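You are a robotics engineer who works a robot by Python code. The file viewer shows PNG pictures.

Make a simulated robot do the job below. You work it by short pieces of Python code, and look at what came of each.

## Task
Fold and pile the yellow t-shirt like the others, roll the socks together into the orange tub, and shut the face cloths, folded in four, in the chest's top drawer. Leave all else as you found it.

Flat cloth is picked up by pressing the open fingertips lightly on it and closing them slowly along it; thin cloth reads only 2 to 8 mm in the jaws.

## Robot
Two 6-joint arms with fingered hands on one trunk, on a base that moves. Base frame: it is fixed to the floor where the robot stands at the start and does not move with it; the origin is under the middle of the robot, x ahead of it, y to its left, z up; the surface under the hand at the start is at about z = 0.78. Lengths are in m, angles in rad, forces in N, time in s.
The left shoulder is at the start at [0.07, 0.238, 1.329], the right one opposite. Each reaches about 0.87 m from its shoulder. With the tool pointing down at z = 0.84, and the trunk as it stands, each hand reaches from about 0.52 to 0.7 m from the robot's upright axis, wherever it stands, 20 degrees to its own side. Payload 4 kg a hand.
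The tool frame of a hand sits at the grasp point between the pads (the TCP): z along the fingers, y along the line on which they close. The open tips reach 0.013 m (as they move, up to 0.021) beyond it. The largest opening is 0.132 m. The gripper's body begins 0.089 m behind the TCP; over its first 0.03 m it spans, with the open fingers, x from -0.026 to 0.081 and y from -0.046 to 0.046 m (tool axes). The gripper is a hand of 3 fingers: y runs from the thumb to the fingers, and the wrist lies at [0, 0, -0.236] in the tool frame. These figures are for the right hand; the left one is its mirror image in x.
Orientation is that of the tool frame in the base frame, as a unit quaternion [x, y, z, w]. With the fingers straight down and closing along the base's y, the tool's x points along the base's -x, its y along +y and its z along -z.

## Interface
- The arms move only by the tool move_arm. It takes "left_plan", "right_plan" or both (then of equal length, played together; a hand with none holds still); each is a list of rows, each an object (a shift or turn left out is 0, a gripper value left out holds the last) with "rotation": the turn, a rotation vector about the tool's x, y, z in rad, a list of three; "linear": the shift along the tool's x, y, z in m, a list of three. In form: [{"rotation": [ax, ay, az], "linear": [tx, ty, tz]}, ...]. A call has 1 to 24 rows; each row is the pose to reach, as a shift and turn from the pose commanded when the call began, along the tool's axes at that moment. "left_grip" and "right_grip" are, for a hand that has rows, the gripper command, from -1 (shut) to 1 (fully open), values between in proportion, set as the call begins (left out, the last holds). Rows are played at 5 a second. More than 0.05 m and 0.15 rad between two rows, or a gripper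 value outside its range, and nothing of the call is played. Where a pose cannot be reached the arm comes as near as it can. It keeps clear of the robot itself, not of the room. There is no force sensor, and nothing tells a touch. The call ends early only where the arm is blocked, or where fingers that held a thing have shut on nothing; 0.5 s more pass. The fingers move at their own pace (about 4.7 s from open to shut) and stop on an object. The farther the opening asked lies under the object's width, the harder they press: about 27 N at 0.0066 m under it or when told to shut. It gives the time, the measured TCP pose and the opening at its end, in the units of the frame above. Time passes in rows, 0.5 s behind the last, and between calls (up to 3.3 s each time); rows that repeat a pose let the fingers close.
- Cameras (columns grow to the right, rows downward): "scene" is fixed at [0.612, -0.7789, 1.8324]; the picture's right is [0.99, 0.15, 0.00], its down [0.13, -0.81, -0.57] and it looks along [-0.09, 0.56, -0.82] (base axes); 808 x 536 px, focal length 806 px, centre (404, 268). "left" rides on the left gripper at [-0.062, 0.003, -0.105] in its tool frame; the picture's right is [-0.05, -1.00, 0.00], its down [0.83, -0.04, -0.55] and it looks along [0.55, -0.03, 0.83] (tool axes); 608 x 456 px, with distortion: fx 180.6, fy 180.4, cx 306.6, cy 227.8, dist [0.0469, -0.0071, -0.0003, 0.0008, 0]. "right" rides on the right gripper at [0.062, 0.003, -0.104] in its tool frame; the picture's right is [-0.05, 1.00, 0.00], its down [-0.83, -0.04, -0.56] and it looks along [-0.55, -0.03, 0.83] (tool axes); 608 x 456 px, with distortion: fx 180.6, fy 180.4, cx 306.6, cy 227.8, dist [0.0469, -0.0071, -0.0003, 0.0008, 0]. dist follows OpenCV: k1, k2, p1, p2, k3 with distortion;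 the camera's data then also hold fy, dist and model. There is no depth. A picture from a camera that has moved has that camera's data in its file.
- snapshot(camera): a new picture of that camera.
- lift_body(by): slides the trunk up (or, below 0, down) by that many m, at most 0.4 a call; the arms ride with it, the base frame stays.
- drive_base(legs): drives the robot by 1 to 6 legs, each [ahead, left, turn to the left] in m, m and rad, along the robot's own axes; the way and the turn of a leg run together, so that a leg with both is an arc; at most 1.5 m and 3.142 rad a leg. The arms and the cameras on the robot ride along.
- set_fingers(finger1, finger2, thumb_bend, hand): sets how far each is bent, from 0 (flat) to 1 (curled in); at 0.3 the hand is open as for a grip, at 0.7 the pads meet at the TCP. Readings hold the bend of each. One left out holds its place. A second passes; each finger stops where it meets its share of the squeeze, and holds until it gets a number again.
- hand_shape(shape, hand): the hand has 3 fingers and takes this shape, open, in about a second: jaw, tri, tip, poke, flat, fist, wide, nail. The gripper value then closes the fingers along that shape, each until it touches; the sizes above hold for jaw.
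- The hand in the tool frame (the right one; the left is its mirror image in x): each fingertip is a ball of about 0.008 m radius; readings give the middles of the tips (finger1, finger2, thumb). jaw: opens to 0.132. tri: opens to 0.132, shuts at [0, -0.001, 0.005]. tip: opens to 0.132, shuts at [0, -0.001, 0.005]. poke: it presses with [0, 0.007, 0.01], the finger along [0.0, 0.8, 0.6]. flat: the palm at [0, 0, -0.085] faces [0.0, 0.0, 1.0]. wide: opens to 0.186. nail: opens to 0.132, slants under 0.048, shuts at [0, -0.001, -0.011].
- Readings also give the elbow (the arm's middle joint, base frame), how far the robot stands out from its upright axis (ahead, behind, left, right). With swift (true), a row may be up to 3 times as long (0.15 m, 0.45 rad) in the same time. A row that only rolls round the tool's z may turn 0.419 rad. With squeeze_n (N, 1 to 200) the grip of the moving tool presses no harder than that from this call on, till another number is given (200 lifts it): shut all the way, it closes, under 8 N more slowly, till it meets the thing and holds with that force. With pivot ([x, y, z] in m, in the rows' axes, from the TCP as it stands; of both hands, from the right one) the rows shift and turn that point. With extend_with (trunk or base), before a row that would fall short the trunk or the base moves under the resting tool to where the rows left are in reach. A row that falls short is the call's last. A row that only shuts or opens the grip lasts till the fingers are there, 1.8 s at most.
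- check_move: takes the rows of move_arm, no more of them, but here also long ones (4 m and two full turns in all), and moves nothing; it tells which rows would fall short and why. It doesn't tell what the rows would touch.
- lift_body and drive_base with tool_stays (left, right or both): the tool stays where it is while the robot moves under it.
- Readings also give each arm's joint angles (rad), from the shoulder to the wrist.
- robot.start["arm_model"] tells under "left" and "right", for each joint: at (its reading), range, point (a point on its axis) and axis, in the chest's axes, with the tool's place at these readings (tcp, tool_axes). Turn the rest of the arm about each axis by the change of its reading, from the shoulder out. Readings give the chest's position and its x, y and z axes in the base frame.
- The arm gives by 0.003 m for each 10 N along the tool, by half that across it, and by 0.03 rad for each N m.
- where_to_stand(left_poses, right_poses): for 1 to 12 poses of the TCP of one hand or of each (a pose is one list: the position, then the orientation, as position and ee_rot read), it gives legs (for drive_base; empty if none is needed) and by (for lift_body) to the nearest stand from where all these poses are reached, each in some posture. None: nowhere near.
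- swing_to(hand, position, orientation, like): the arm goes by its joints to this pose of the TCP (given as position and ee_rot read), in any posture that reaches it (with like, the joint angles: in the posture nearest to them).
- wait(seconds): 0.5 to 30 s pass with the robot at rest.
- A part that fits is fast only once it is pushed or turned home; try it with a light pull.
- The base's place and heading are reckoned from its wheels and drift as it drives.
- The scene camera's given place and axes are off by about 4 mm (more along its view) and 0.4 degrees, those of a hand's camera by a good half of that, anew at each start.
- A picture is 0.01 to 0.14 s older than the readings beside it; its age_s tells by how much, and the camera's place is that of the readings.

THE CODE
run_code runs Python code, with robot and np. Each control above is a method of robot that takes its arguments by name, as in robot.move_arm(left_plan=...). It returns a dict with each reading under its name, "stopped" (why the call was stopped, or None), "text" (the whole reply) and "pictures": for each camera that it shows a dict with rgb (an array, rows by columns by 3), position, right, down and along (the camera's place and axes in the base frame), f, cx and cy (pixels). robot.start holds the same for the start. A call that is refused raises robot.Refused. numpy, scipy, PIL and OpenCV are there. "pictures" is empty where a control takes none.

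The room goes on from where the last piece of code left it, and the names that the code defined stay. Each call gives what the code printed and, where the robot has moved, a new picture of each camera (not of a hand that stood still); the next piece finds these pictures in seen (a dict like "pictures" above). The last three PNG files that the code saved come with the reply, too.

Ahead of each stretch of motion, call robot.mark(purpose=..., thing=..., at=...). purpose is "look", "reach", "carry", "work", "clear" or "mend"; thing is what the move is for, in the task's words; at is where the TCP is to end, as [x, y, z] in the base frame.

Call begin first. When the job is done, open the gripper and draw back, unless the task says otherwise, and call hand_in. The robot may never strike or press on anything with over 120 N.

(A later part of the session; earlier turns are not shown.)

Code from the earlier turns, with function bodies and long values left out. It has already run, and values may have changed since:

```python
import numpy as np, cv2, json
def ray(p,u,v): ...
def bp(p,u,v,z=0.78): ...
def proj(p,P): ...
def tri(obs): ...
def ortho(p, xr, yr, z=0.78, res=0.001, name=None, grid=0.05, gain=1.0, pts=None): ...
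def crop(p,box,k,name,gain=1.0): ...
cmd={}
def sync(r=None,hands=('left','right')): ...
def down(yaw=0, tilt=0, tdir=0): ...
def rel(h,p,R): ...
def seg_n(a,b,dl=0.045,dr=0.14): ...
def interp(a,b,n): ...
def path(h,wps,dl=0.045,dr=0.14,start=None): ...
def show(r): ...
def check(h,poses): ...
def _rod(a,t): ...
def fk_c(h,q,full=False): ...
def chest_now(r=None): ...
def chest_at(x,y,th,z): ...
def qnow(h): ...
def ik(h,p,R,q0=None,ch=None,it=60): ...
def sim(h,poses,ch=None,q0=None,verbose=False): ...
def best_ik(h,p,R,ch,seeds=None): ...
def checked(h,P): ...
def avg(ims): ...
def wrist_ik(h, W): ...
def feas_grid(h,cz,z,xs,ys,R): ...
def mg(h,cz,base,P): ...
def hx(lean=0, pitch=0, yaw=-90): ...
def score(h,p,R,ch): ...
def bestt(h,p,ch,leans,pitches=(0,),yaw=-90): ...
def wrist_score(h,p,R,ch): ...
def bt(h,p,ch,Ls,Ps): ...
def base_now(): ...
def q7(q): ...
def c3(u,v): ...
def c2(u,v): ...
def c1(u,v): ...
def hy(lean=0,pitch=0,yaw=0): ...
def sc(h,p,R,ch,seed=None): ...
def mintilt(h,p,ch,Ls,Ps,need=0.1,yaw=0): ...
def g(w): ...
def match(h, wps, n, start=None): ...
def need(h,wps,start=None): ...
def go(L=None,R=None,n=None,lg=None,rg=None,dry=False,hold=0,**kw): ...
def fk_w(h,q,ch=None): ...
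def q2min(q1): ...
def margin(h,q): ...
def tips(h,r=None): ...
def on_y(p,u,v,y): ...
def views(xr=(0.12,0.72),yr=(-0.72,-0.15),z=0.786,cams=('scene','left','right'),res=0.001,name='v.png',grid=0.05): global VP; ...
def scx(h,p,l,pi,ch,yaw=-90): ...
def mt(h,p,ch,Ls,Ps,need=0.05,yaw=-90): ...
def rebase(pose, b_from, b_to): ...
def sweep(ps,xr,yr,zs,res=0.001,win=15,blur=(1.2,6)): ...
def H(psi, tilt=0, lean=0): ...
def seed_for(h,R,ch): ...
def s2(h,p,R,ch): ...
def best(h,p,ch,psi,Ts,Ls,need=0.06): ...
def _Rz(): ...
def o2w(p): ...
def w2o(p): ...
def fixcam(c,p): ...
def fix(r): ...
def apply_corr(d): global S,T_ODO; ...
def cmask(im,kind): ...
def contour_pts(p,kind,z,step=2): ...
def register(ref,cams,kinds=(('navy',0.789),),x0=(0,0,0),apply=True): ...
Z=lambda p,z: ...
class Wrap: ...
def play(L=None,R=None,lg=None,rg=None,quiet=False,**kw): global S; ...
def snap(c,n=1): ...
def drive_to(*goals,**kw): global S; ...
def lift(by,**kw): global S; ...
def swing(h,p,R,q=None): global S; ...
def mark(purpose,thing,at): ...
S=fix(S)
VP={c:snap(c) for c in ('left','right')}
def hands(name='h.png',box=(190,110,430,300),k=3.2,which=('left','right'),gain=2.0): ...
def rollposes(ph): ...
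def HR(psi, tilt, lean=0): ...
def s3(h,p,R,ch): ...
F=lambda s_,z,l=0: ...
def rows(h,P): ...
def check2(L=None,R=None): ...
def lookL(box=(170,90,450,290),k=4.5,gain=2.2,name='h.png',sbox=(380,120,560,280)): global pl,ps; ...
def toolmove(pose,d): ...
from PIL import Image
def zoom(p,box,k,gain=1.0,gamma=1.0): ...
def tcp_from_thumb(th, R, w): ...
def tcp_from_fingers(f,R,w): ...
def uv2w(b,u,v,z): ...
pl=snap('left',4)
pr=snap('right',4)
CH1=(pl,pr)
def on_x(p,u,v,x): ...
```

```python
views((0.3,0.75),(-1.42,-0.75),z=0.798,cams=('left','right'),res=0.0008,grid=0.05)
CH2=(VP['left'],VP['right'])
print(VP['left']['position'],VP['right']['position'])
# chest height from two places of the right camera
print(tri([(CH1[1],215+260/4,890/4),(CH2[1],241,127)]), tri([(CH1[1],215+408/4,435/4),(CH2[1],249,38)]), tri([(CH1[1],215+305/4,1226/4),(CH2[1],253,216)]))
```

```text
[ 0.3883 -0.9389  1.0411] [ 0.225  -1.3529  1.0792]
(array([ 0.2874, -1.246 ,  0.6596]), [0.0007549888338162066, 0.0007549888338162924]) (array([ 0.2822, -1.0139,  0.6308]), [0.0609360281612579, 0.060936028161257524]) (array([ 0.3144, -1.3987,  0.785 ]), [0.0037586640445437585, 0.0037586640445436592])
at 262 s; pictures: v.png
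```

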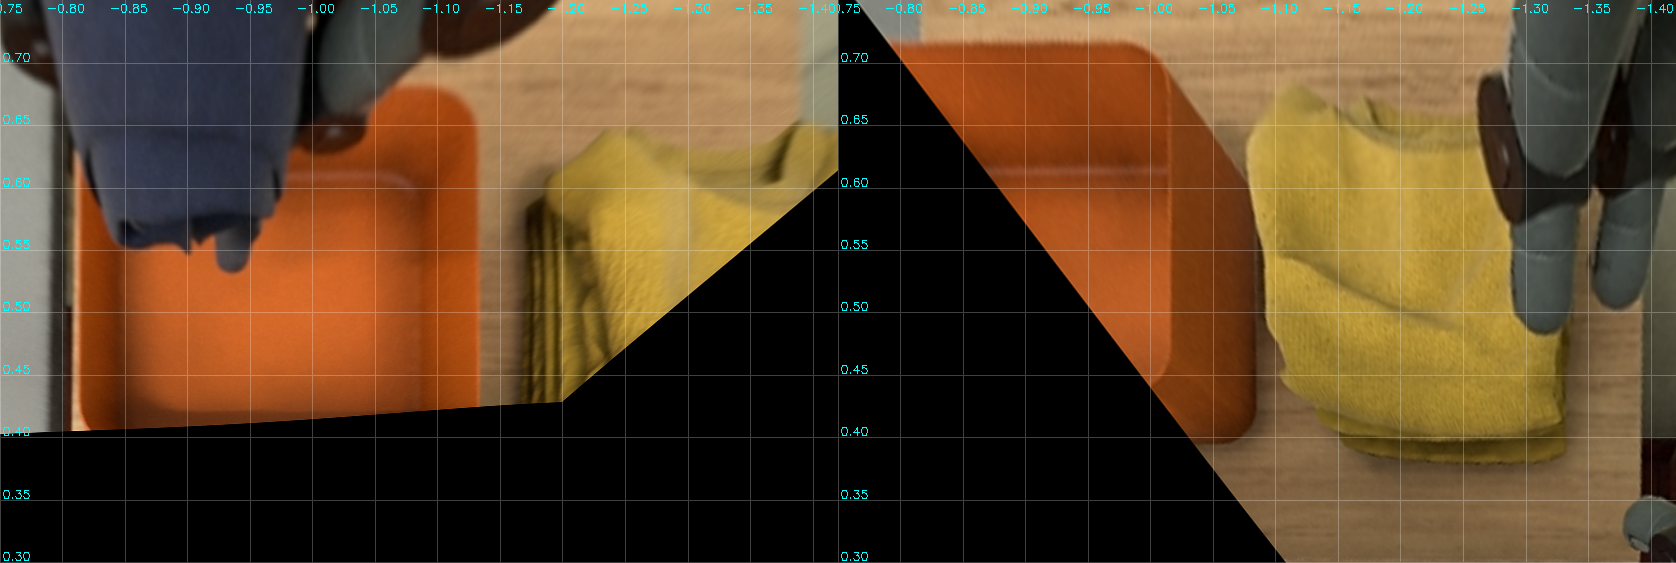

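```python
mark('carry','socks',[0.502,-0.99,0.821])
go(L=[(np.array([0.498,-0.93,0.915]),HR(90,0,8)),(np.array([0.502,-0.932,0.880]),HR(90,0,0)),(np.array([0.502,-0.948,0.864]),HR(90,0,0)),(np.array([0.502,-0.972,0.843]),HR(90,0,0)),(np.array([0.502,-0.988,0.8215]),HR(90,-4,0))],n=13)
t9=tips('left'); print(t9)
pl=snap('left',3); pr=snap('right',3)
Image.fromarray(zoom(pl,(150,60,470,330),3,2.0)).save('a.png')
```

```text
t 264.8 stopped None base [-0.0703 -1.0022 -0.4326] chest z 1.3496
  left [ 0.502  -0.9886  0.822 ] err [ 0.     -0.0006  0.0005] ang 0.006 w 0.017 q [0.281, 0.077, 0.0, 1.408, 0.143, -1.656, -1.143]
  right [ 0.2926 -1.3617  0.9779] err [-0.0001 -0.0001 -0.0001] ang 0.002 w 0.0466 q [0.169, 0.267, 0.0, 1.909, 0.862, -1.784, -0.614]
  wall 50.5
[[ 0.49   -1.0004  0.8175]
 [ 0.513  -1.002   0.818 ]
 [ 0.5023 -0.9676  0.8149]]
at 266 s; pictures: scene, left, a.png
```

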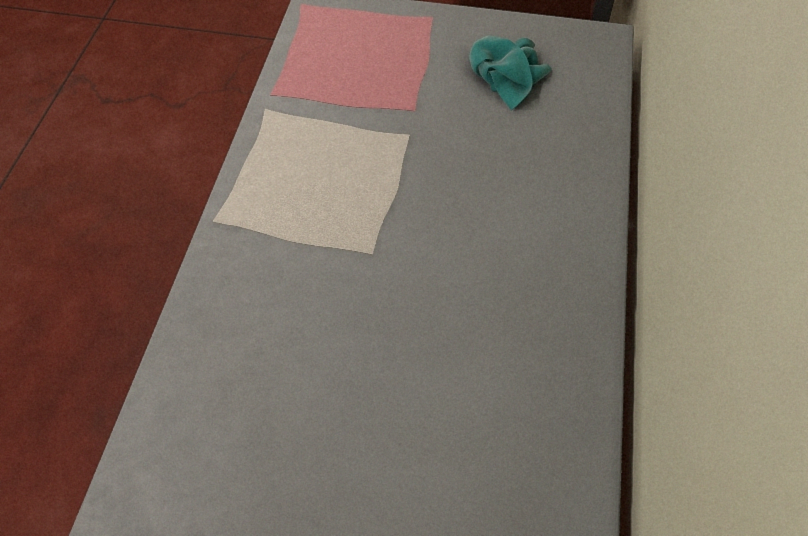

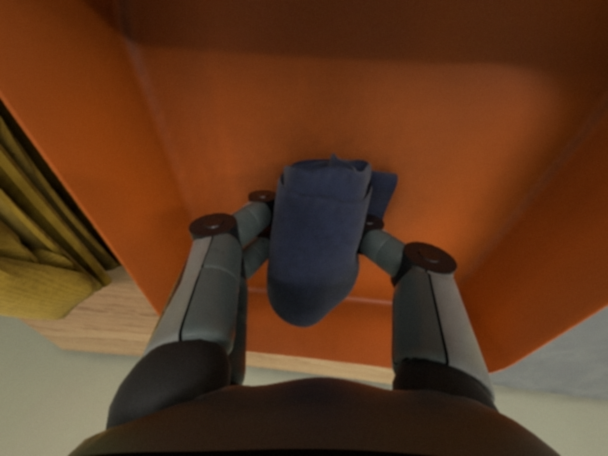

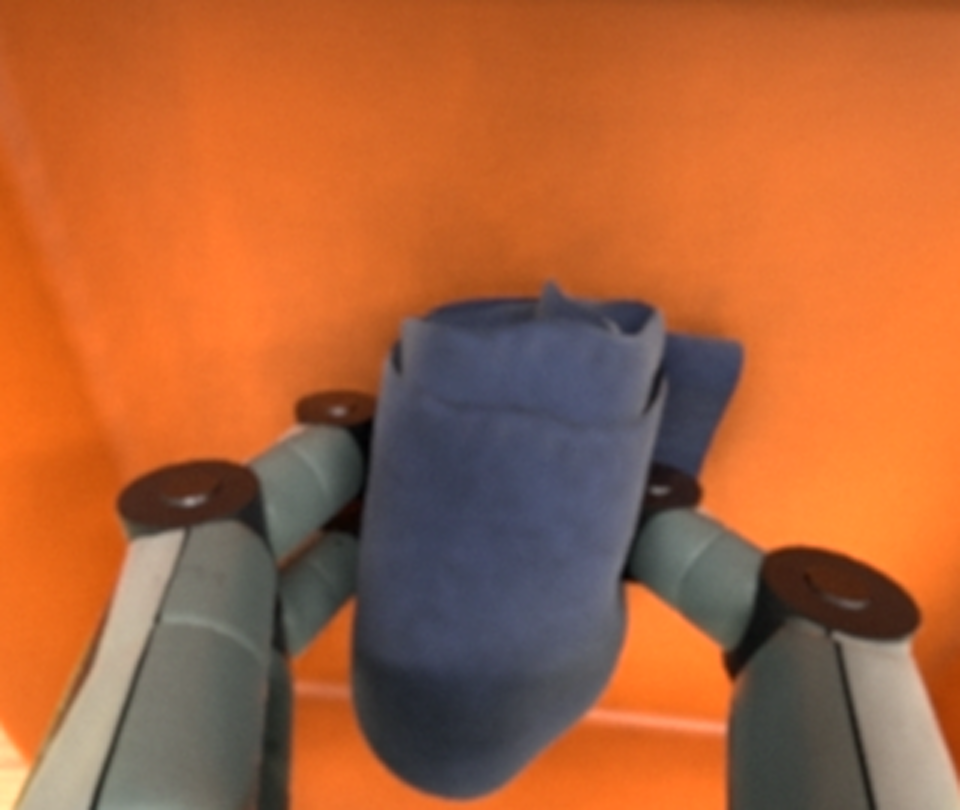

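```python
mark('clear','socks',[0.49,-0.96,0.96])
go(L=[(np.array([0.502,-0.9635,0.8215]),HR(90,0,0))],n=13,lg=g(0.09))
pl=snap('left',3); a=zoom(pl,(150,60,470,330),2.5,2.0)
go(L=[(np.array([0.502,-0.9635,0.875]),HR(90,0,0)),(np.array([0.485,-0.955,0.955]),HR(90,0,20))],n=6)
pl=snap('left',3); b_=zoom(pl,(150,0,470,270),2.5,2.0)
Image.fromarray(np.hstack([a,b_])).save('a.png')
```

```text
t 268.9 stopped None base [-0.0703 -1.0022 -0.4326] chest z 1.3496
  left [ 0.5018 -0.9636  0.8215] err [-0.0002 -0.0001  0.    ] ang 0.004 w 0.0903 q [0.269, 0.096, 0.0, 1.424, 0.096, -1.689, -1.152]
  right [ 0.2928 -1.3618  0.9779] err [ 0.0001 -0.0002 -0.0001] ang 0.002 w 0.0466 q [0.169, 0.267, 0.0, 1.909, 0.862, -1.785, -0.614]
  wall 42.5
t 270.6 stopped None base [-0.0703 -1.0022 -0.4326] chest z 1.3496
  left [ 0.4846 -0.9553  0.9553] err [-0.0004 -0.0003  0.0003] ang 0.004 w 0.0903 q [0.087, 0.019, 0.0, 2.054, -0.129, -1.822, -1.19]
  right [ 0.2923 -1.3621  0.9779] err [-0.0004 -0.0005 -0.0001] ang 0.000 w 0.0466 q [0.171, 0.265, 0.0, 1.908, 0.862, -1.785, -0.614]
  wall 4.5
at 271 s; pictures: scene, left, a.png
```

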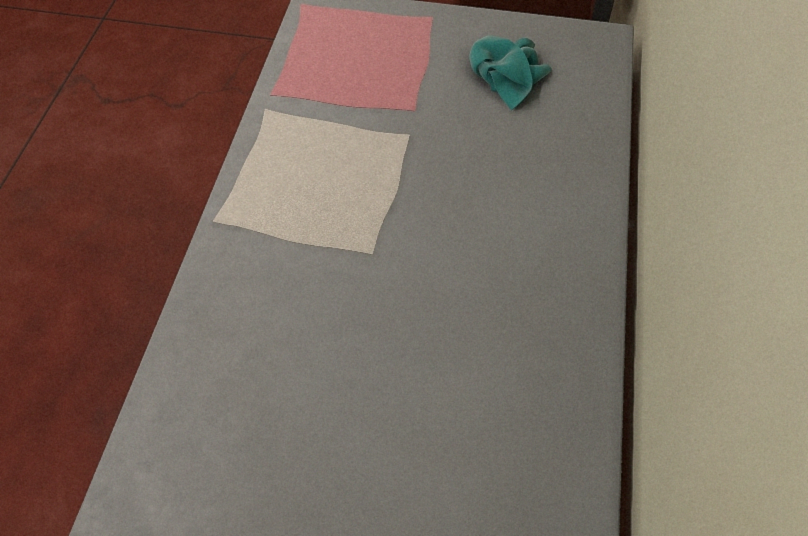

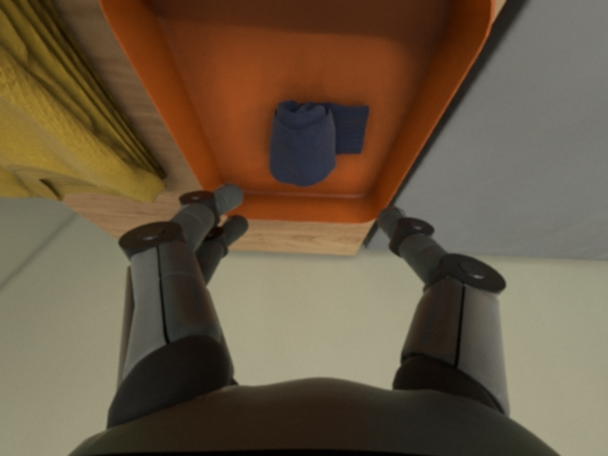

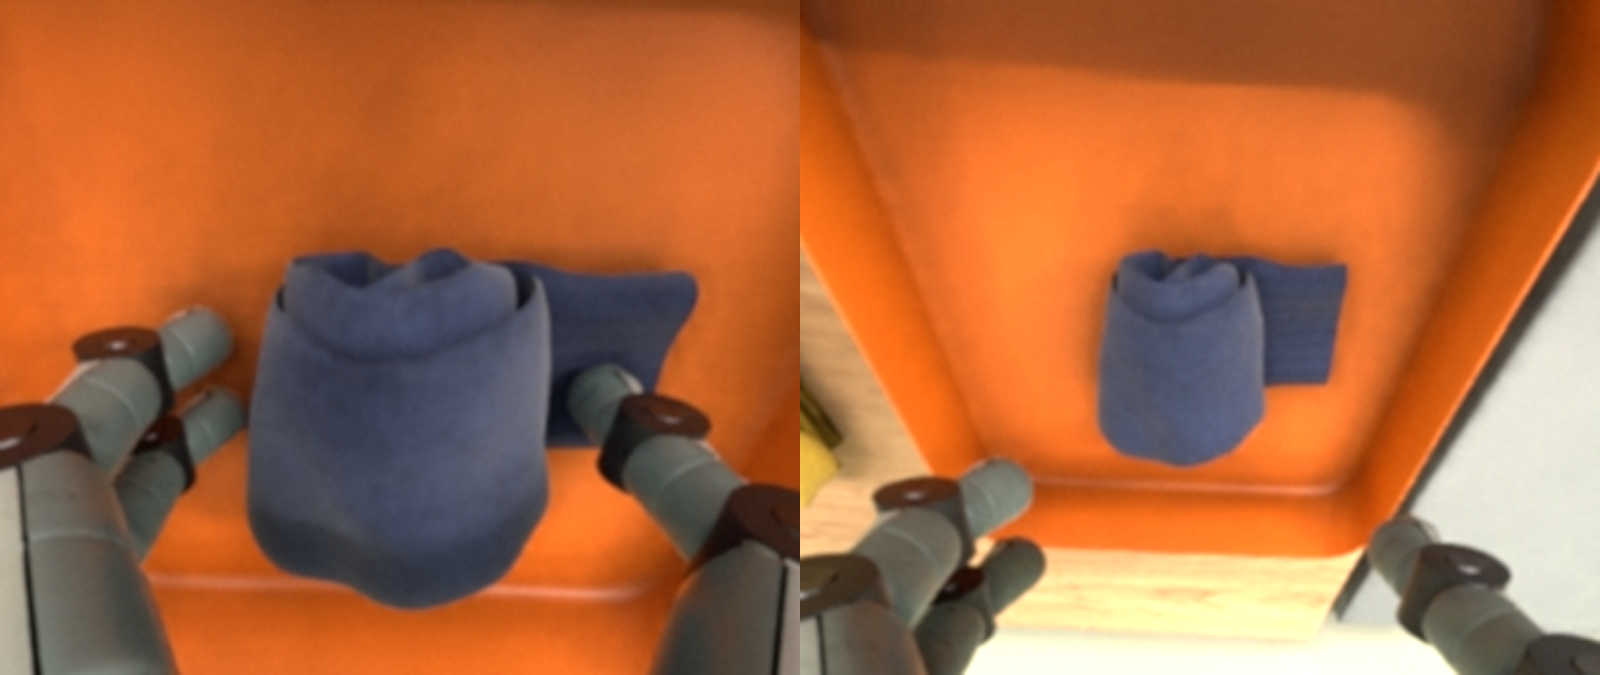

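```python
pl=snap('left',4)
a=ortho(pl,(0.42,0.62),(-1.04,-0.82),z=0.803,res=0.0003,name='a.png',grid=0.02,gain=1.8)
b_=ortho(pl,(0.42,0.62),(-1.04,-0.82),z=0.83,res=0.0003,name='b.png',grid=0.02,gain=1.8)
print(pl['position'])
```

```text
[ 0.3911 -0.958   1.0319]
at 271 s; pictures: a.png, b.png
```

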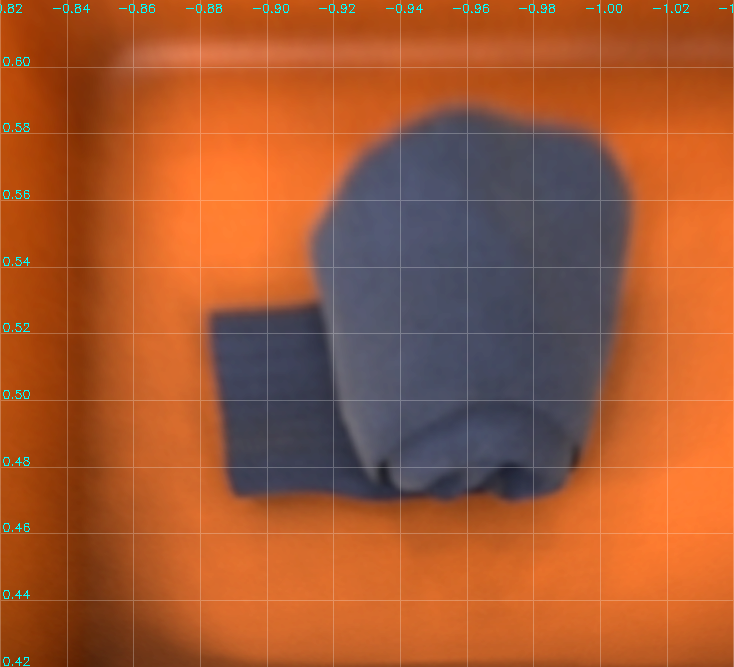

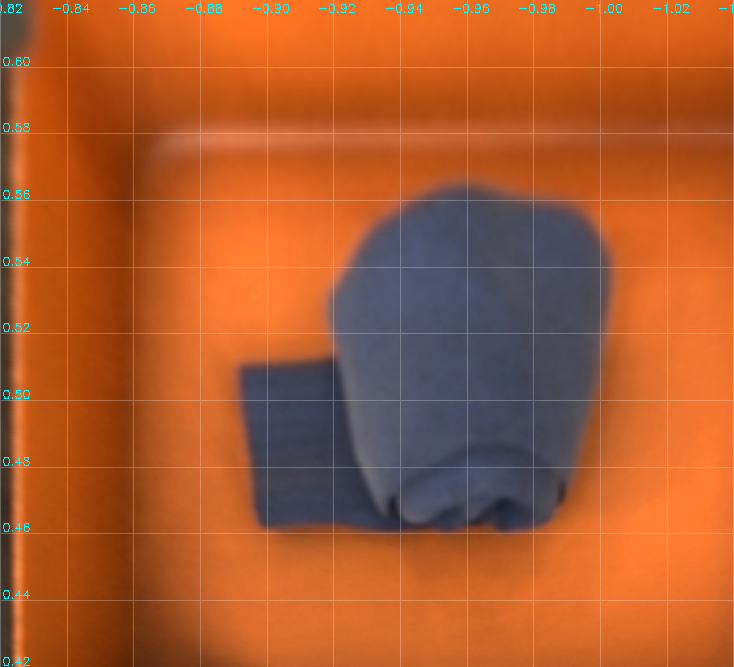

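```python
Rs=HR(90,22,0)
fw=[(-0.992,0.872),(-0.990,0.843),(-0.968,0.850),(-0.93,0.851),(-0.899,0.846)]
W=[(tcp_from_fingers([0.503,y,z],Rs,0.09),Rs) for y,z in fw]
W[0]=(W[0][0],HR(90,22,4))
print([s3('left',p,R,chest_now()) for p,R in W])
mark('reach','socks',W[1][0])
go(L=W[:2],n=6)
mark('work','socks',W[-1][0])
go(L=W[2:],n=9)
pl=snap('left',3); a=zoom(pl,(130,60,450,330),2.5,2.0)
mark('clear','socks',[0.47,-0.90,0.965])
go(L=[(W[-1][0]+[0,0.003,0.035],HR(90,20,3)),(np.array([0.47,-0.90,0.965]),HR(90,5,22))],n=6)
pl=snap('left',3); b_=zoom(pl,(150,0,470,270),2.5,2.0)
Image.fromarray(np.hstack([a,b_])).save('a.png')
```

```text
[0.08, 0.12, 0.09, 0.07, 0.08]
t 272.3 stopped None base [-0.0703 -1.0022 -0.4326] chest z 1.3496
  left [ 0.5025 -0.9426  0.8676] err [-0.0005  0.0001  0.0001] ang 0.004 w 0.0903 q [0.372, -0.058, 0.0, 1.374, -0.417, -1.895, -1.213]
  right [ 0.2924 -1.3618  0.978 ] err [-0.0003 -0.0002  0.    ] ang 0.000 w 0.0466 q [0.169, 0.267, 0.0, 1.911, 0.864, -1.784, -0.613]
  wall 6.9
t 274.9 stopped None base [-0.0703 -1.0022 -0.4326] chest z 1.3496
  left [ 0.5024 -0.8516  0.8702] err [-0.0006  0.0001 -0.0003] ang 0.004 w 0.0903 q [0.25, 0.164, 0.0, 1.541, -0.208, -1.93, -1.246]
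  right [ 0.2928 -1.3614  0.9779] err [ 0.0001  0.0002 -0.0001] ang 0.002 w 0.0466 q [0.169, 0.267, 0.0, 1.909, 0.862, -1.784, -0.614]
  wall 31.4
t 277.0 stopped None base [-0.0703 -1.0022 -0.4326] chest z 1.3496
  left [ 0.4691 -0.8997  0.9655] err [-0.0009  0.0003  0.0005] ang 0.004 w 0.0903 q [-0.009, 0.157, 0.0, 2.18, -0.094, -1.864, -1.133]
  right [ 0.2923 -1.3617  0.978 ] err [-0.0004 -0.0001  0.    ] ang 0.000 w 0.0466 q [0.171, 0.265, 0.0, 1.908, 0.862, -1.785, -0.614]
  wall 18.5
at 277 s; pictures: scene, left, a.png
```

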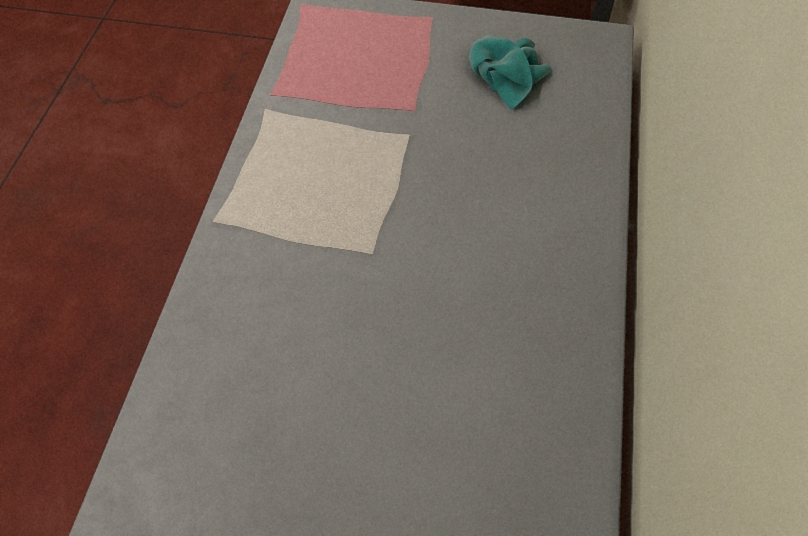

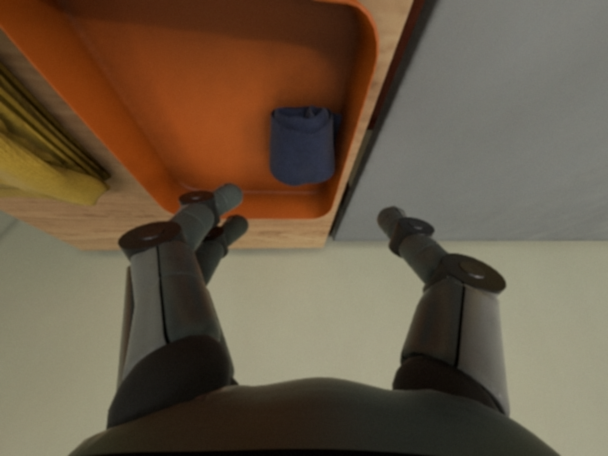

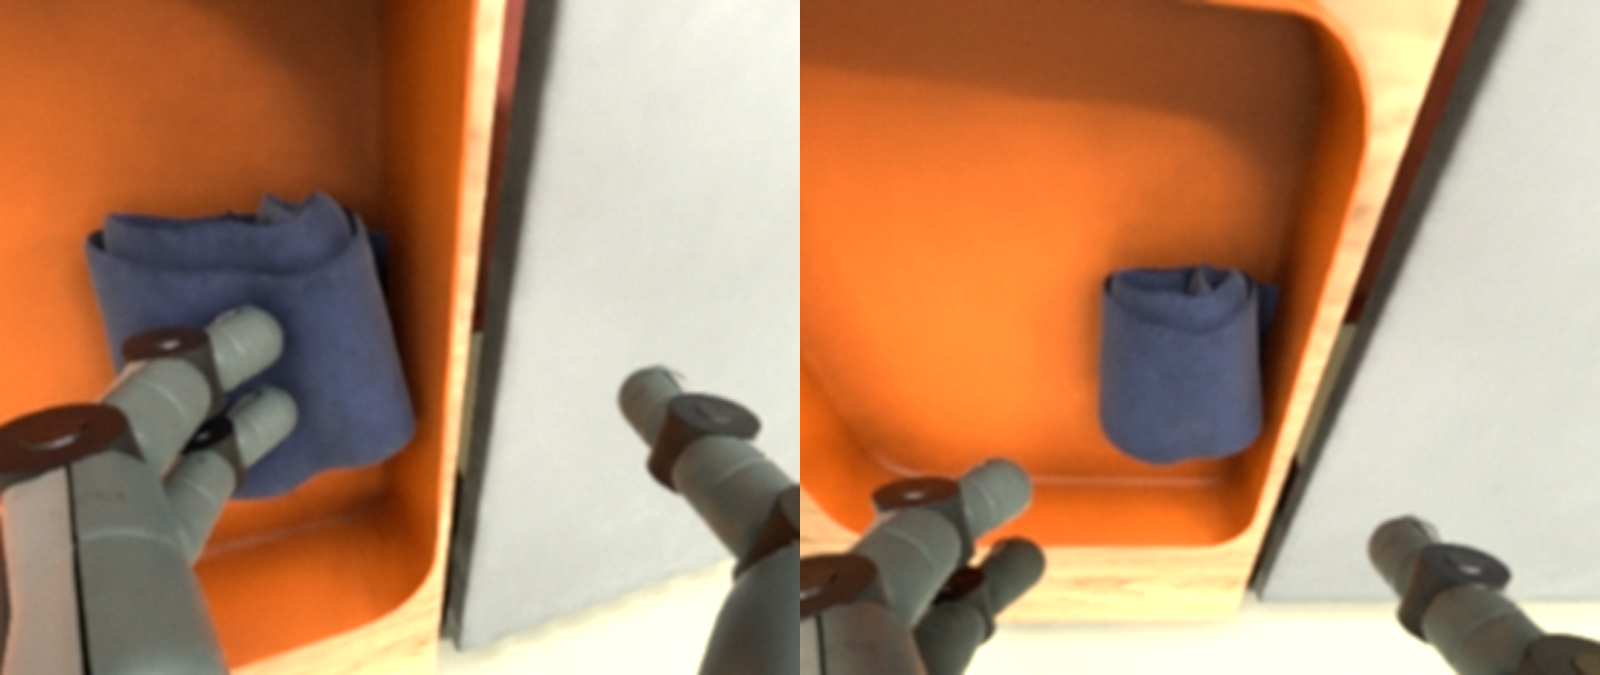

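```python
KN=np.array([0.300,-0.957,0.657])
res=[]
for x in (-0.38,-0.42,-0.46,-0.5):
  for y in (-0.70,-0.74):
    for z in (1.05,1.10,1.15,1.20,1.25):
        ch=chest_at(x,y,0,z)
        v=[s3('right',KN+[dx,0,dz],H(0,t),ch) for dx,dz,t in ((0,0,80),(-0.12,0,80),(-0.26,0,80),(-0.30,0,80),(-0.30,0.12,65))]
        res.append((min(v),x,y,z,v))
res.sort(key=lambda r:-r[0])
for r in res[:14]: print(r)
print(H(0,80).apply(np.eye(3)))
```

```text
(0.13, -0.38, -0.7, 1.15, [0.2, 0.23, 0.13, 0.13, 0.13])
(0.13, -0.42, -0.7, 1.15, [0.21, 0.22, 0.17, 0.13, 0.18])
(0.12, -0.38, -0.7, 1.2, [0.15, 0.22, 0.15, 0.12, 0.19])
(0.08, -0.5, -0.7, 1.05, [0.27, 0.22, 0.24, 0.2, 0.08])
(0.03, -0.42, -0.7, 1.1, [0.19, 0.23, 0.16, 0.14, 0.03])
(-0.01, -0.46, -0.7, 1.1, [0.24, -0.01, 0.2, 0.16, 0.11])
(-0.01, -0.5, -0.7, 1.1, [-0.01, 0.21, 0.24, 0.2, 0.2])
(-0.03, -0.5, -0.74, 1.05, [0.2, 0.12, 0.08, 0.03, -0.03])
(-0.03, -0.5, -0.74, 1.1, [-0.03, 0.12, 0.11, 0.06, -0.01])
(-0.05, -0.46, -0.7, 1.15, [-0.05, 0.21, 0.21, 0.17, 0.22])
(-0.06, -0.46, -0.74, 1.15, [-0.04, 0.13, 0.09, 0.05, -0.06])
(-0.07, -0.38, -0.74, 1.2, [0.14, 0.13, 0.05, 0.01, -0.07])
(-0.1, -0.42, -0.74, 1.15, [0.14, 0.13, 0.05, 0.0, -0.1])
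(-0.1, -0.46, -0.74, 1.1, [0.16, -0.01, 0.06, 0.01, -0.1])
[[-0.      1.      0.    ]
 [ 0.1736 -0.      0.9848]
 [ 0.9848  0.     -0.1736]]
at 277 s; pictures: none, as the robot has not moved
```

```python
mark('reach','top drawer',KN)
drive_to((-0.2,-0.94,-19),(-0.42,-0.69,0))
hands(box=(0,0,608,456),k=1.5,gain=1.6)
print(cmd['left'][0],cmd['right'][0],S['stands out'])
```

```text
legs [[-0.144  0.009  0.101]
 [-0.259  0.211  0.332]]
t 281.0 stopped None base [-0.4221 -0.6884 -0.0026] chest z 1.3496
  left [ 0.0268 -0.3703  0.9652] err [0. 0. 0.] ang 0.000 w 0.0903 q [-0.009, 0.159, 0.0, 2.18, -0.093, -1.866, -1.131]
  right [ 0.0581 -0.8642  0.9784] err [0. 0. 0.] ang 0.000 w 0.0466 q [0.169, 0.265, 0.0, 1.909, 0.862, -1.785, -0.614]
[ 0.0268 -0.3703  0.9652] [ 0.0581 -0.8642  0.9784] [0.53, 0.27, 0.38, 0.38]
at 281 s; pictures: scene, right, left, h.png
```

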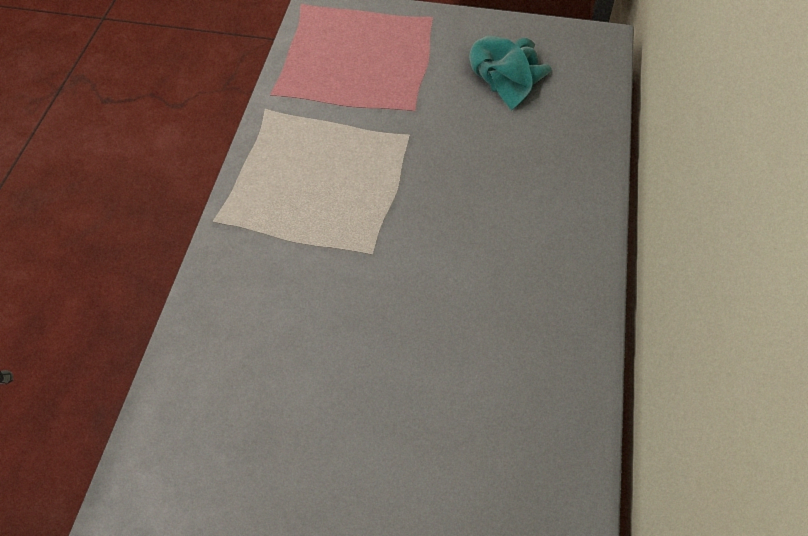

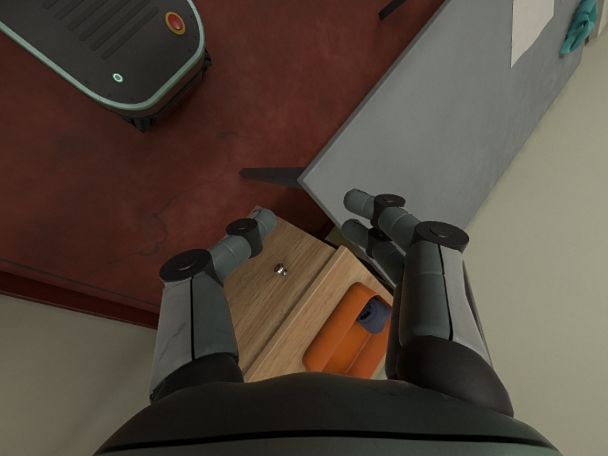

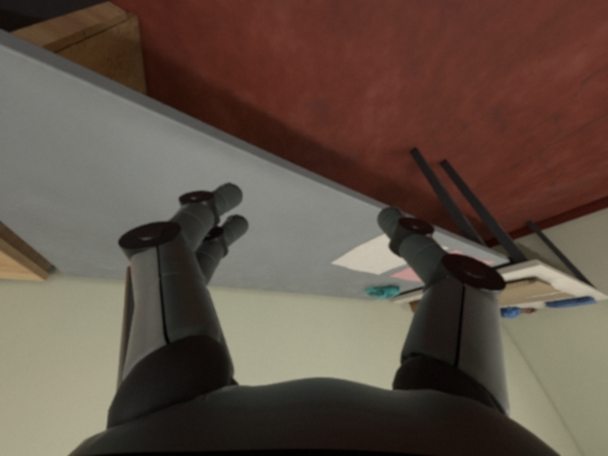

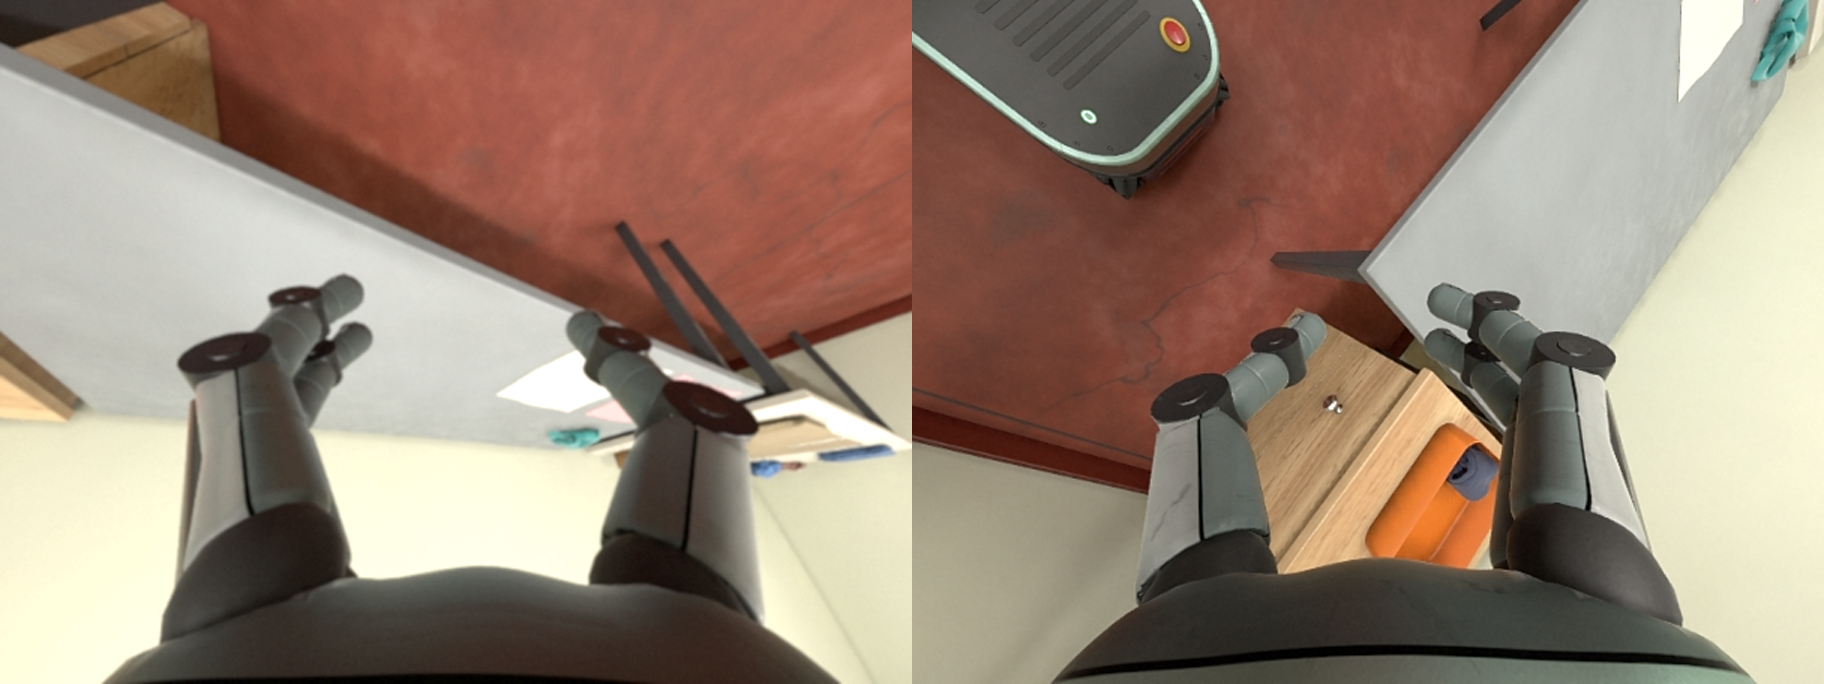

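```python
pl=snap('left',2); pr=snap('right',4); K0=pr
print('table edge',[np.round(bp(pl,u,v,0.783),3).tolist() for u,v in ((60,68),(200,130),(330,187))],'corner',bp(pr,304,180,0.783))
Image.fromarray(zoom(pr,(250,240,410,380),6,1.6)).save('b.png')
print('knob head',on_x(pr,278.5,268,0.287))
e=min(bp(pl,u,v,0.783)[0] for u,v in ((60,68),(200,130),(330,187)))
assert e>0.12
lift(-0.2)
Rk=H(0,80)
go(R=[(np.array([0.12,-0.92,0.70]),H(10,65)),(np.array([0.215,-0.957,0.664]),Rk)],n=9,rg=g(0.06))
pr=snap('right',4); K1=pr
Image.fromarray(zoom(pr,(200,110,420,290),5,1.8)).save('a.png')
```

```text
table edge [[0.119, -0.588, 0.783], [0.121, -0.467, 0.783], [0.125, -0.25, 0.783]] corner [ 0.1262 -0.7778  0.783 ]
knob head [ 0.287  -0.9563  0.661 ]
Traceback (most recent call last):
  File "code132", line 7, in <module>
    assert e>0.12
           ^^^^^^
AssertionError
at 281 s; pictures: b.png
```

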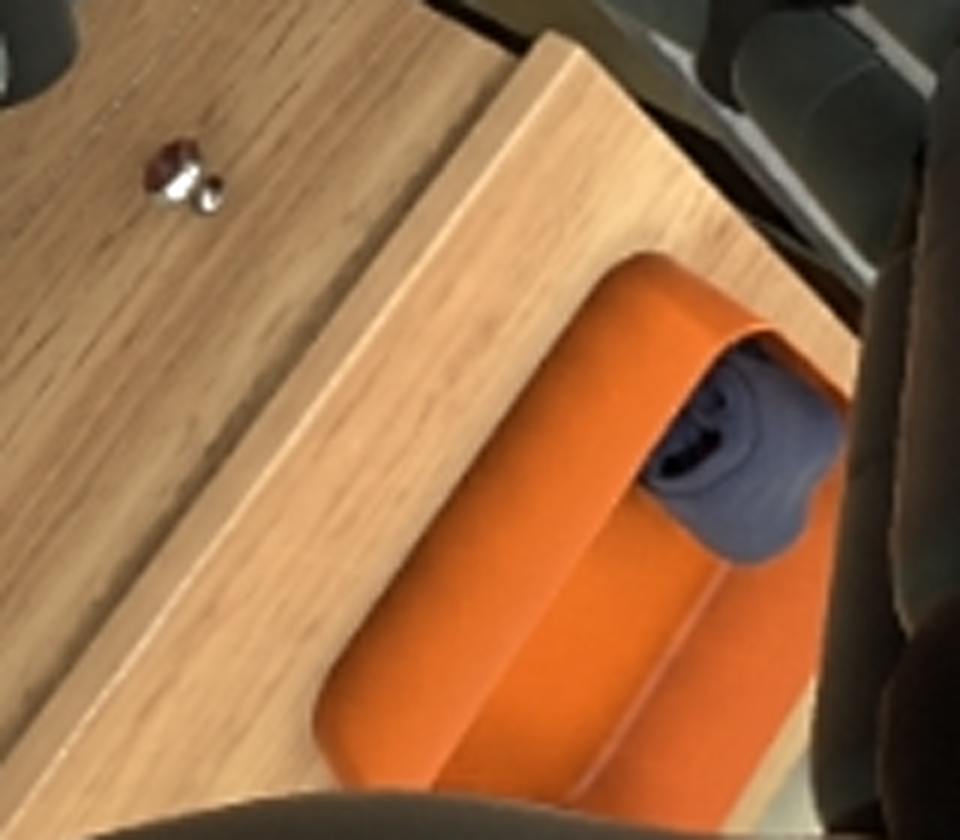

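```python
mark('reach','top drawer',[0.3,-0.957,0.66])
lift(-0.2)
Rk=H(0,80)
go(R=[(np.array([0.12,-0.925,0.70]),H(10,65)),(np.array([0.215,-0.957,0.664]),Rk)],n=9,rg=g(0.06))
pr=snap('right',4); K1=pr
Image.fromarray(zoom(pr,(200,110,420,290),5,1.8)).save('a.png')
```

```text
t 284.0 stopped None base [-0.4222 -0.6884 -0.0026] chest z 1.1498
  left [ 0.0274 -0.3706  0.7659] err [0. 0. 0.] ang 0.000 w 0.0903 q [-0.005, 0.159, 0.0, 2.178, -0.091, -1.866, -1.131]
  right [ 0.0582 -0.8648  0.7788] err [0. 0. 0.] ang 0.000 w 0.0466 q [0.171, 0.267, 0.0, 1.909, 0.864, -1.785, -0.613]
right hand would fall short: row 10 (row 10: the arm can't take that pose from this posture; short by 0.03 m and 0.087 rad; another posture of the arm reaches the last pose; with extend_with the robot looks for a place from which the rows are in reach)
right fingertips at the last pose, as now bent (base frame): [[0.251, -0.923, 0.693], [0.252, -0.947, 0.693], [0.24, -0.936, 0.631]]
rows 10 ok False  {'err': 0.0446, 'margin': 0.0, 'jump': np.float64(2.3), 'q': array([ 0.05,  0.07,  1.2 ,  2.86, -0.15, -2.94])}
Traceback (most recent call last):
  File "code133", line 5, in <module>
    go(R=[(np.array([0.12,-0.925,0.70]),H(10,65)),(np.array([0.215,-0.957,0.664]),Rk)],n=9,rg=g(0.06))
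    ~~^^^^^^^^^^^^^^^^^^^^^^^^^^^^^^^^^^^^^^^^^^^^^^^^^^^^^^^^^^^^^^^^^^^^^^^^^^^^^^^^^^^^^^^^^^^^^^^^
  File "code20", line 36, in go
    if not ok and not dry: raise RuntimeError('not reachable; nothing moved')
                           ^^^^^^^^^^^^^^^^^^^^^^^^^^^^^^^^^^^^^^^^^^^^^^^^^^
RuntimeError: not reachable; nothing moved
at 284 s; pictures: scene, right, left
```

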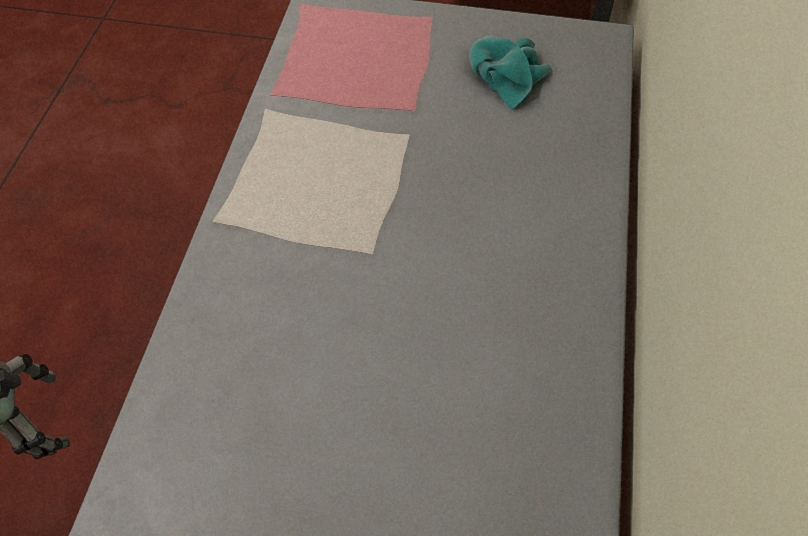

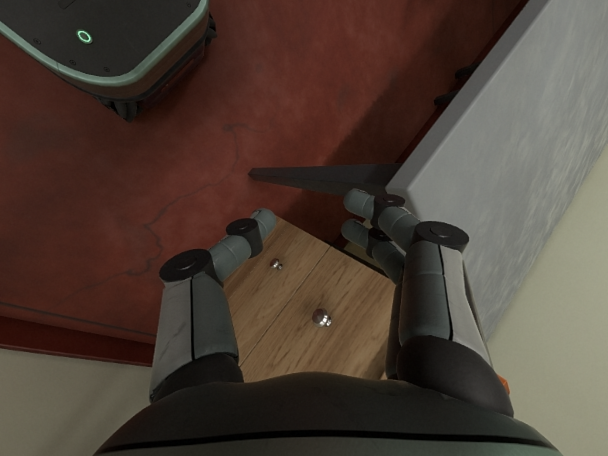

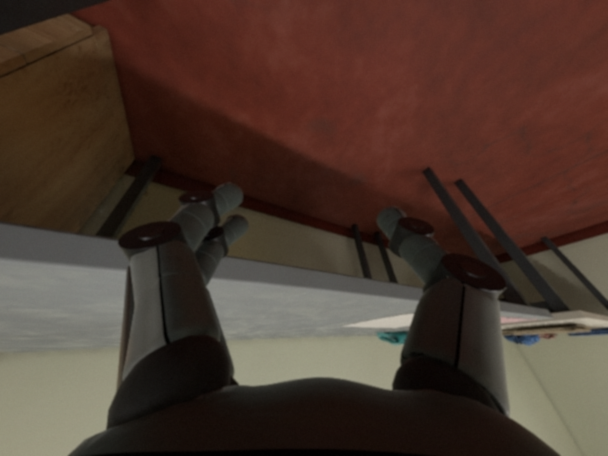

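```python
b=base_now()
q_now=np.array(S['right_joint angles'])
for cz in (1.15,1.08):
  ch=chest_at(b[0],b[1],b[2],cz)
  for t in (55,62,70,80):
    for psi in (0,):
        out=[]
        for x in (0.215,0.30,0.17,0.04):
            r=ik('right',np.array([x,-0.957,0.66]),H(psi,t),q0=np.array([0.3,0.1,1.5,0,-0.5,0]),ch=ch)
            out.append(np.round(r[0],2).tolist())
        print(cz,t,out)
```

```text
1.15 55 [[0.09, 0.08, 1.45, 0.1, -0.58, -0.02], [0.39, 0.06, 1.05, 0.12, -0.48, -0.07], [-0.05, 0.09, 1.61, 0.09, -0.59, 0.0], [-0.46, 0.13, 1.94, 0.05, -0.53, 0.09]]
1.15 62 [[0.05, 0.08, 1.41, 0.11, -0.39, -0.04], [0.35, 0.06, 1.02, 0.16, -0.3, -0.12], [-0.09, 0.09, 1.57, 0.1, -0.4, -0.01], [-0.49, 0.12, 1.88, 0.01, -0.31, 0.11]]
1.15 70 [[0.03, 0.07, 1.34, 0.2, -0.15, -0.13], [0.34, 0.06, 0.94, 0.61, -0.07, -0.56], [-0.11, 0.08, 1.49, 0.14, -0.16, -0.06], [-0.5, 0.11, 1.79, -0.18, -0.07, 0.29]]
1.15 80 [[0.05, 0.07, 1.18, -0.11, 0.16, 0.17], [0.39, 0.05, 0.73, -0.11, 0.28, 0.15], [-0.1, 0.07, 1.34, -0.06, 0.15, 0.13], [-0.48, 0.1, 1.64, 0.11, 0.23, -0.02]]
1.08 55 [[0.09, 0.1, 1.67, 0.09, -0.8, 0.01], [0.36, 0.07, 1.31, 0.09, -0.72, -0.03], [-0.05, 0.12, 1.83, 0.09, -0.81, 0.04], [-0.48, 0.19, 2.17, 0.04, -0.74, 0.16]]
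1.08 62 [[0.03, 0.1, 1.65, 0.09, -0.61, 0.01], [0.31, 0.07, 1.31, 0.11, -0.54, -0.04], [-0.11, 0.11, 1.8, 0.08, -0.61, 0.04], [-0.53, 0.18, 2.13, -0.01, -0.52, 0.18]]
1.08 70 [[-0.01, 0.09, 1.6, 0.09, -0.38, 0.0], [0.27, 0.07, 1.26, 0.14, -0.32, -0.08], [-0.15, 0.11, 1.75, 0.07, -0.38, 0.04], [-0.56, 0.16, 2.05, -0.11, -0.28, 0.26]]
1.08 80 [[-0.02, 0.08, 1.5, 0.19, -0.08, -0.11], [0.26, 0.06, 1.15, 1.08, -0.03, -1.03], [-0.16, 0.09, 1.64, 0.05, -0.08, 0.04], [-0.56, 0.13, 1.92, -2.14, -0.05, 2.26]]
at 284 s; pictures: none, as the robot has not moved
```

```python
pr=snap('right',4); K1=pr
Rk=H(0,62)
mark('reach','top drawer',[0.3,-0.957,0.66])
go(R=[(np.array([0.12,-0.925,0.725]),H(10,50)),(np.array([0.225,-0.957,0.675]),Rk)],n=9,rg=g(0.06))
pr=snap('right',4); K2=pr
Image.fromarray(zoom(K1,(280,280,360,350),10,1.8)).save('b.png')
Image.fromarray(zoom(pr,(200,110,420,290),5,1.8)).save('a.png')
```

```text
t 286.3 stopped None base [-0.4221 -0.6884 -0.0026] chest z 1.1498
  left [ 0.0275 -0.3708  0.765 ] err [ 0.0001 -0.0002 -0.0009] ang 0.003 w 0.0903 q [-0.009, 0.159, 0.0, 2.178, -0.093, -1.864, -1.131]
  right [ 0.2256 -0.9563  0.6739] err [ 0.0006  0.0007 -0.0011] ang 0.007 w 0.0599 q [0.075, 0.075, 0.0, 1.438, 0.117, -0.426, -0.047]
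  wall 2.2
at 286 s; pictures: scene, right, b.png, a.png
```

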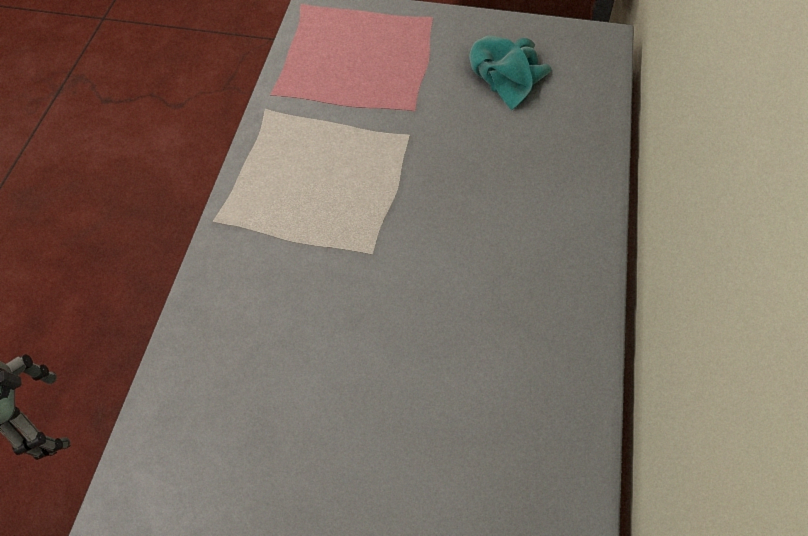

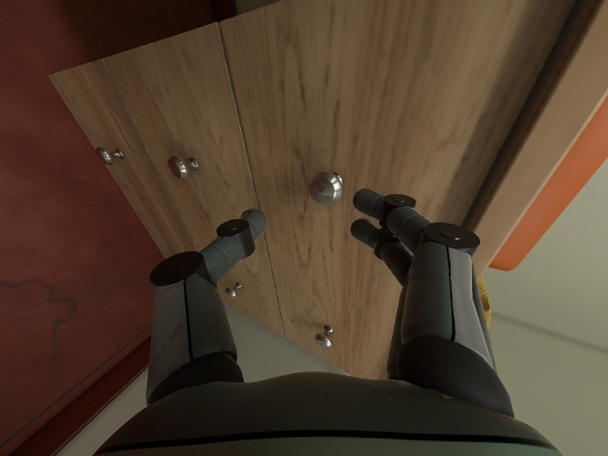

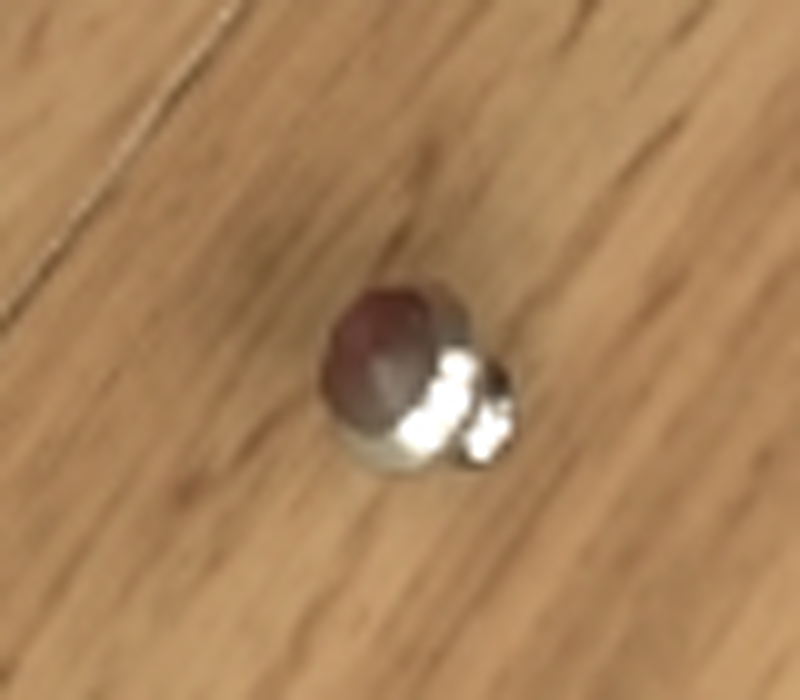

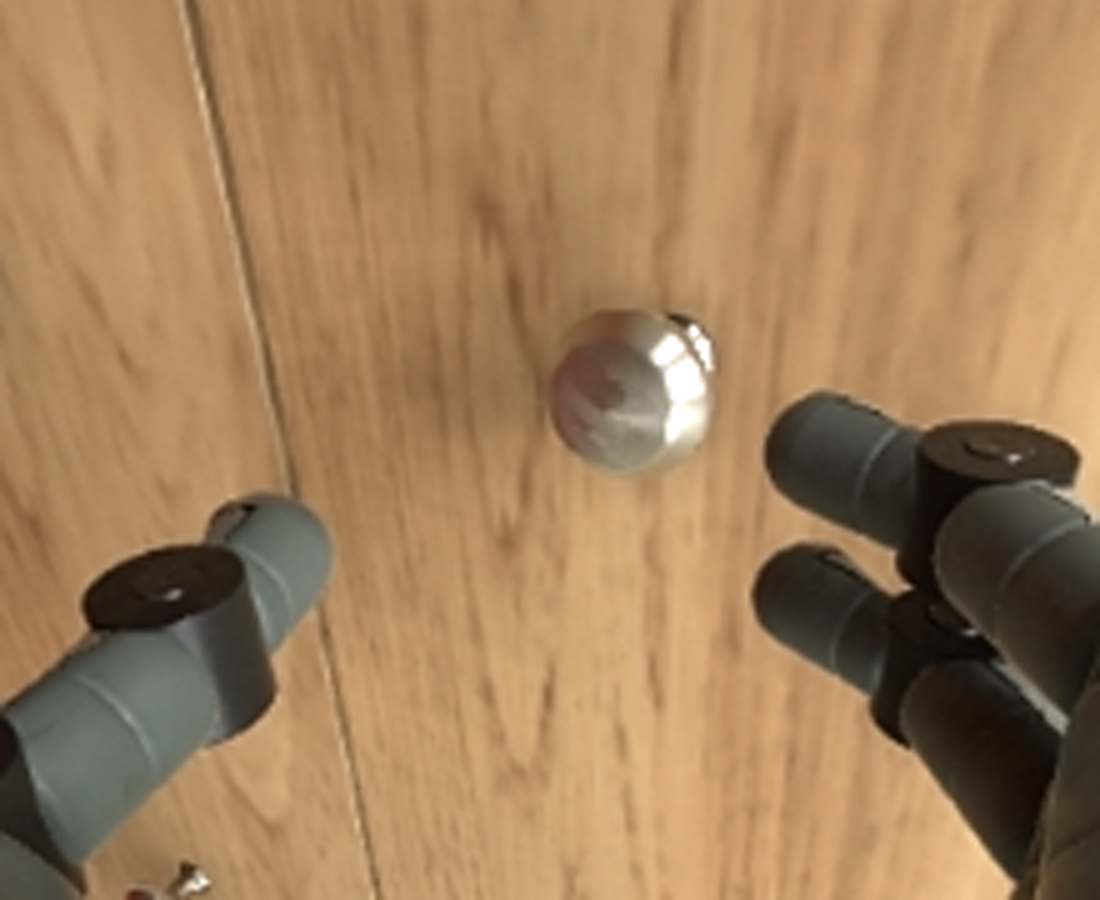

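```python
o=-0.4
hd=tri([(K0,279.0+o,268.3+o),(K1,319.8+o,317.8+o),(K2,326.2+o,188.4+o)]); print('head',hd)
print(tri([(K0,279.0+o,268.3+o),(K2,326.2+o,188.4+o)]),tri([(K0,279.0+o,268.3+o),(K1,319.8+o,317.8+o)]))
ft=tri([(K0,250+206/6+o,240+194/6+o),(K1,327.8+o,321.3+o)]); print('foot',ft)
print('dia',32.8/180.6*np.linalg.norm(hd[0]-K2['position'])*0.95)
Image.fromarray(zoom(K2,(200,270,360,370),7,1.8)).save('a.png')
Image.fromarray(zoom(K2,(80,130,220,200),7,1.8)).save('b.png')
print('seam end',tri([(K1,329,246),(K2,218,22)]))
print(K0['position'],K1['position'],K2['position'])
```

```text
head (array([ 0.285 , -0.9571,  0.6627]), [0.0017354670531664017, 0.00041219142051254504, 0.0013252064933366632])
(array([ 0.2849, -0.9569,  0.6628]), [0.0015292852083217436, 0.0015292852083216564]) (array([ 0.2862, -0.9568,  0.6619]), [0.0010518862375919287, 0.0010518862375917851])
foot (array([ 0.3076, -0.9564,  0.6644]), [0.0004897152871786533, 0.0004897152871786242])
dia 0.03018101359141842
seam end (array([ 0.3213, -0.828 ,  0.5348]), [0.0007011659260095566, 0.0007011659260093806])
[-0.0068 -0.8844  1.0792] [-0.0065 -0.8852  0.8797] [ 0.1339 -0.895   0.7252]
at 286 s; pictures: a.png, b.png
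```

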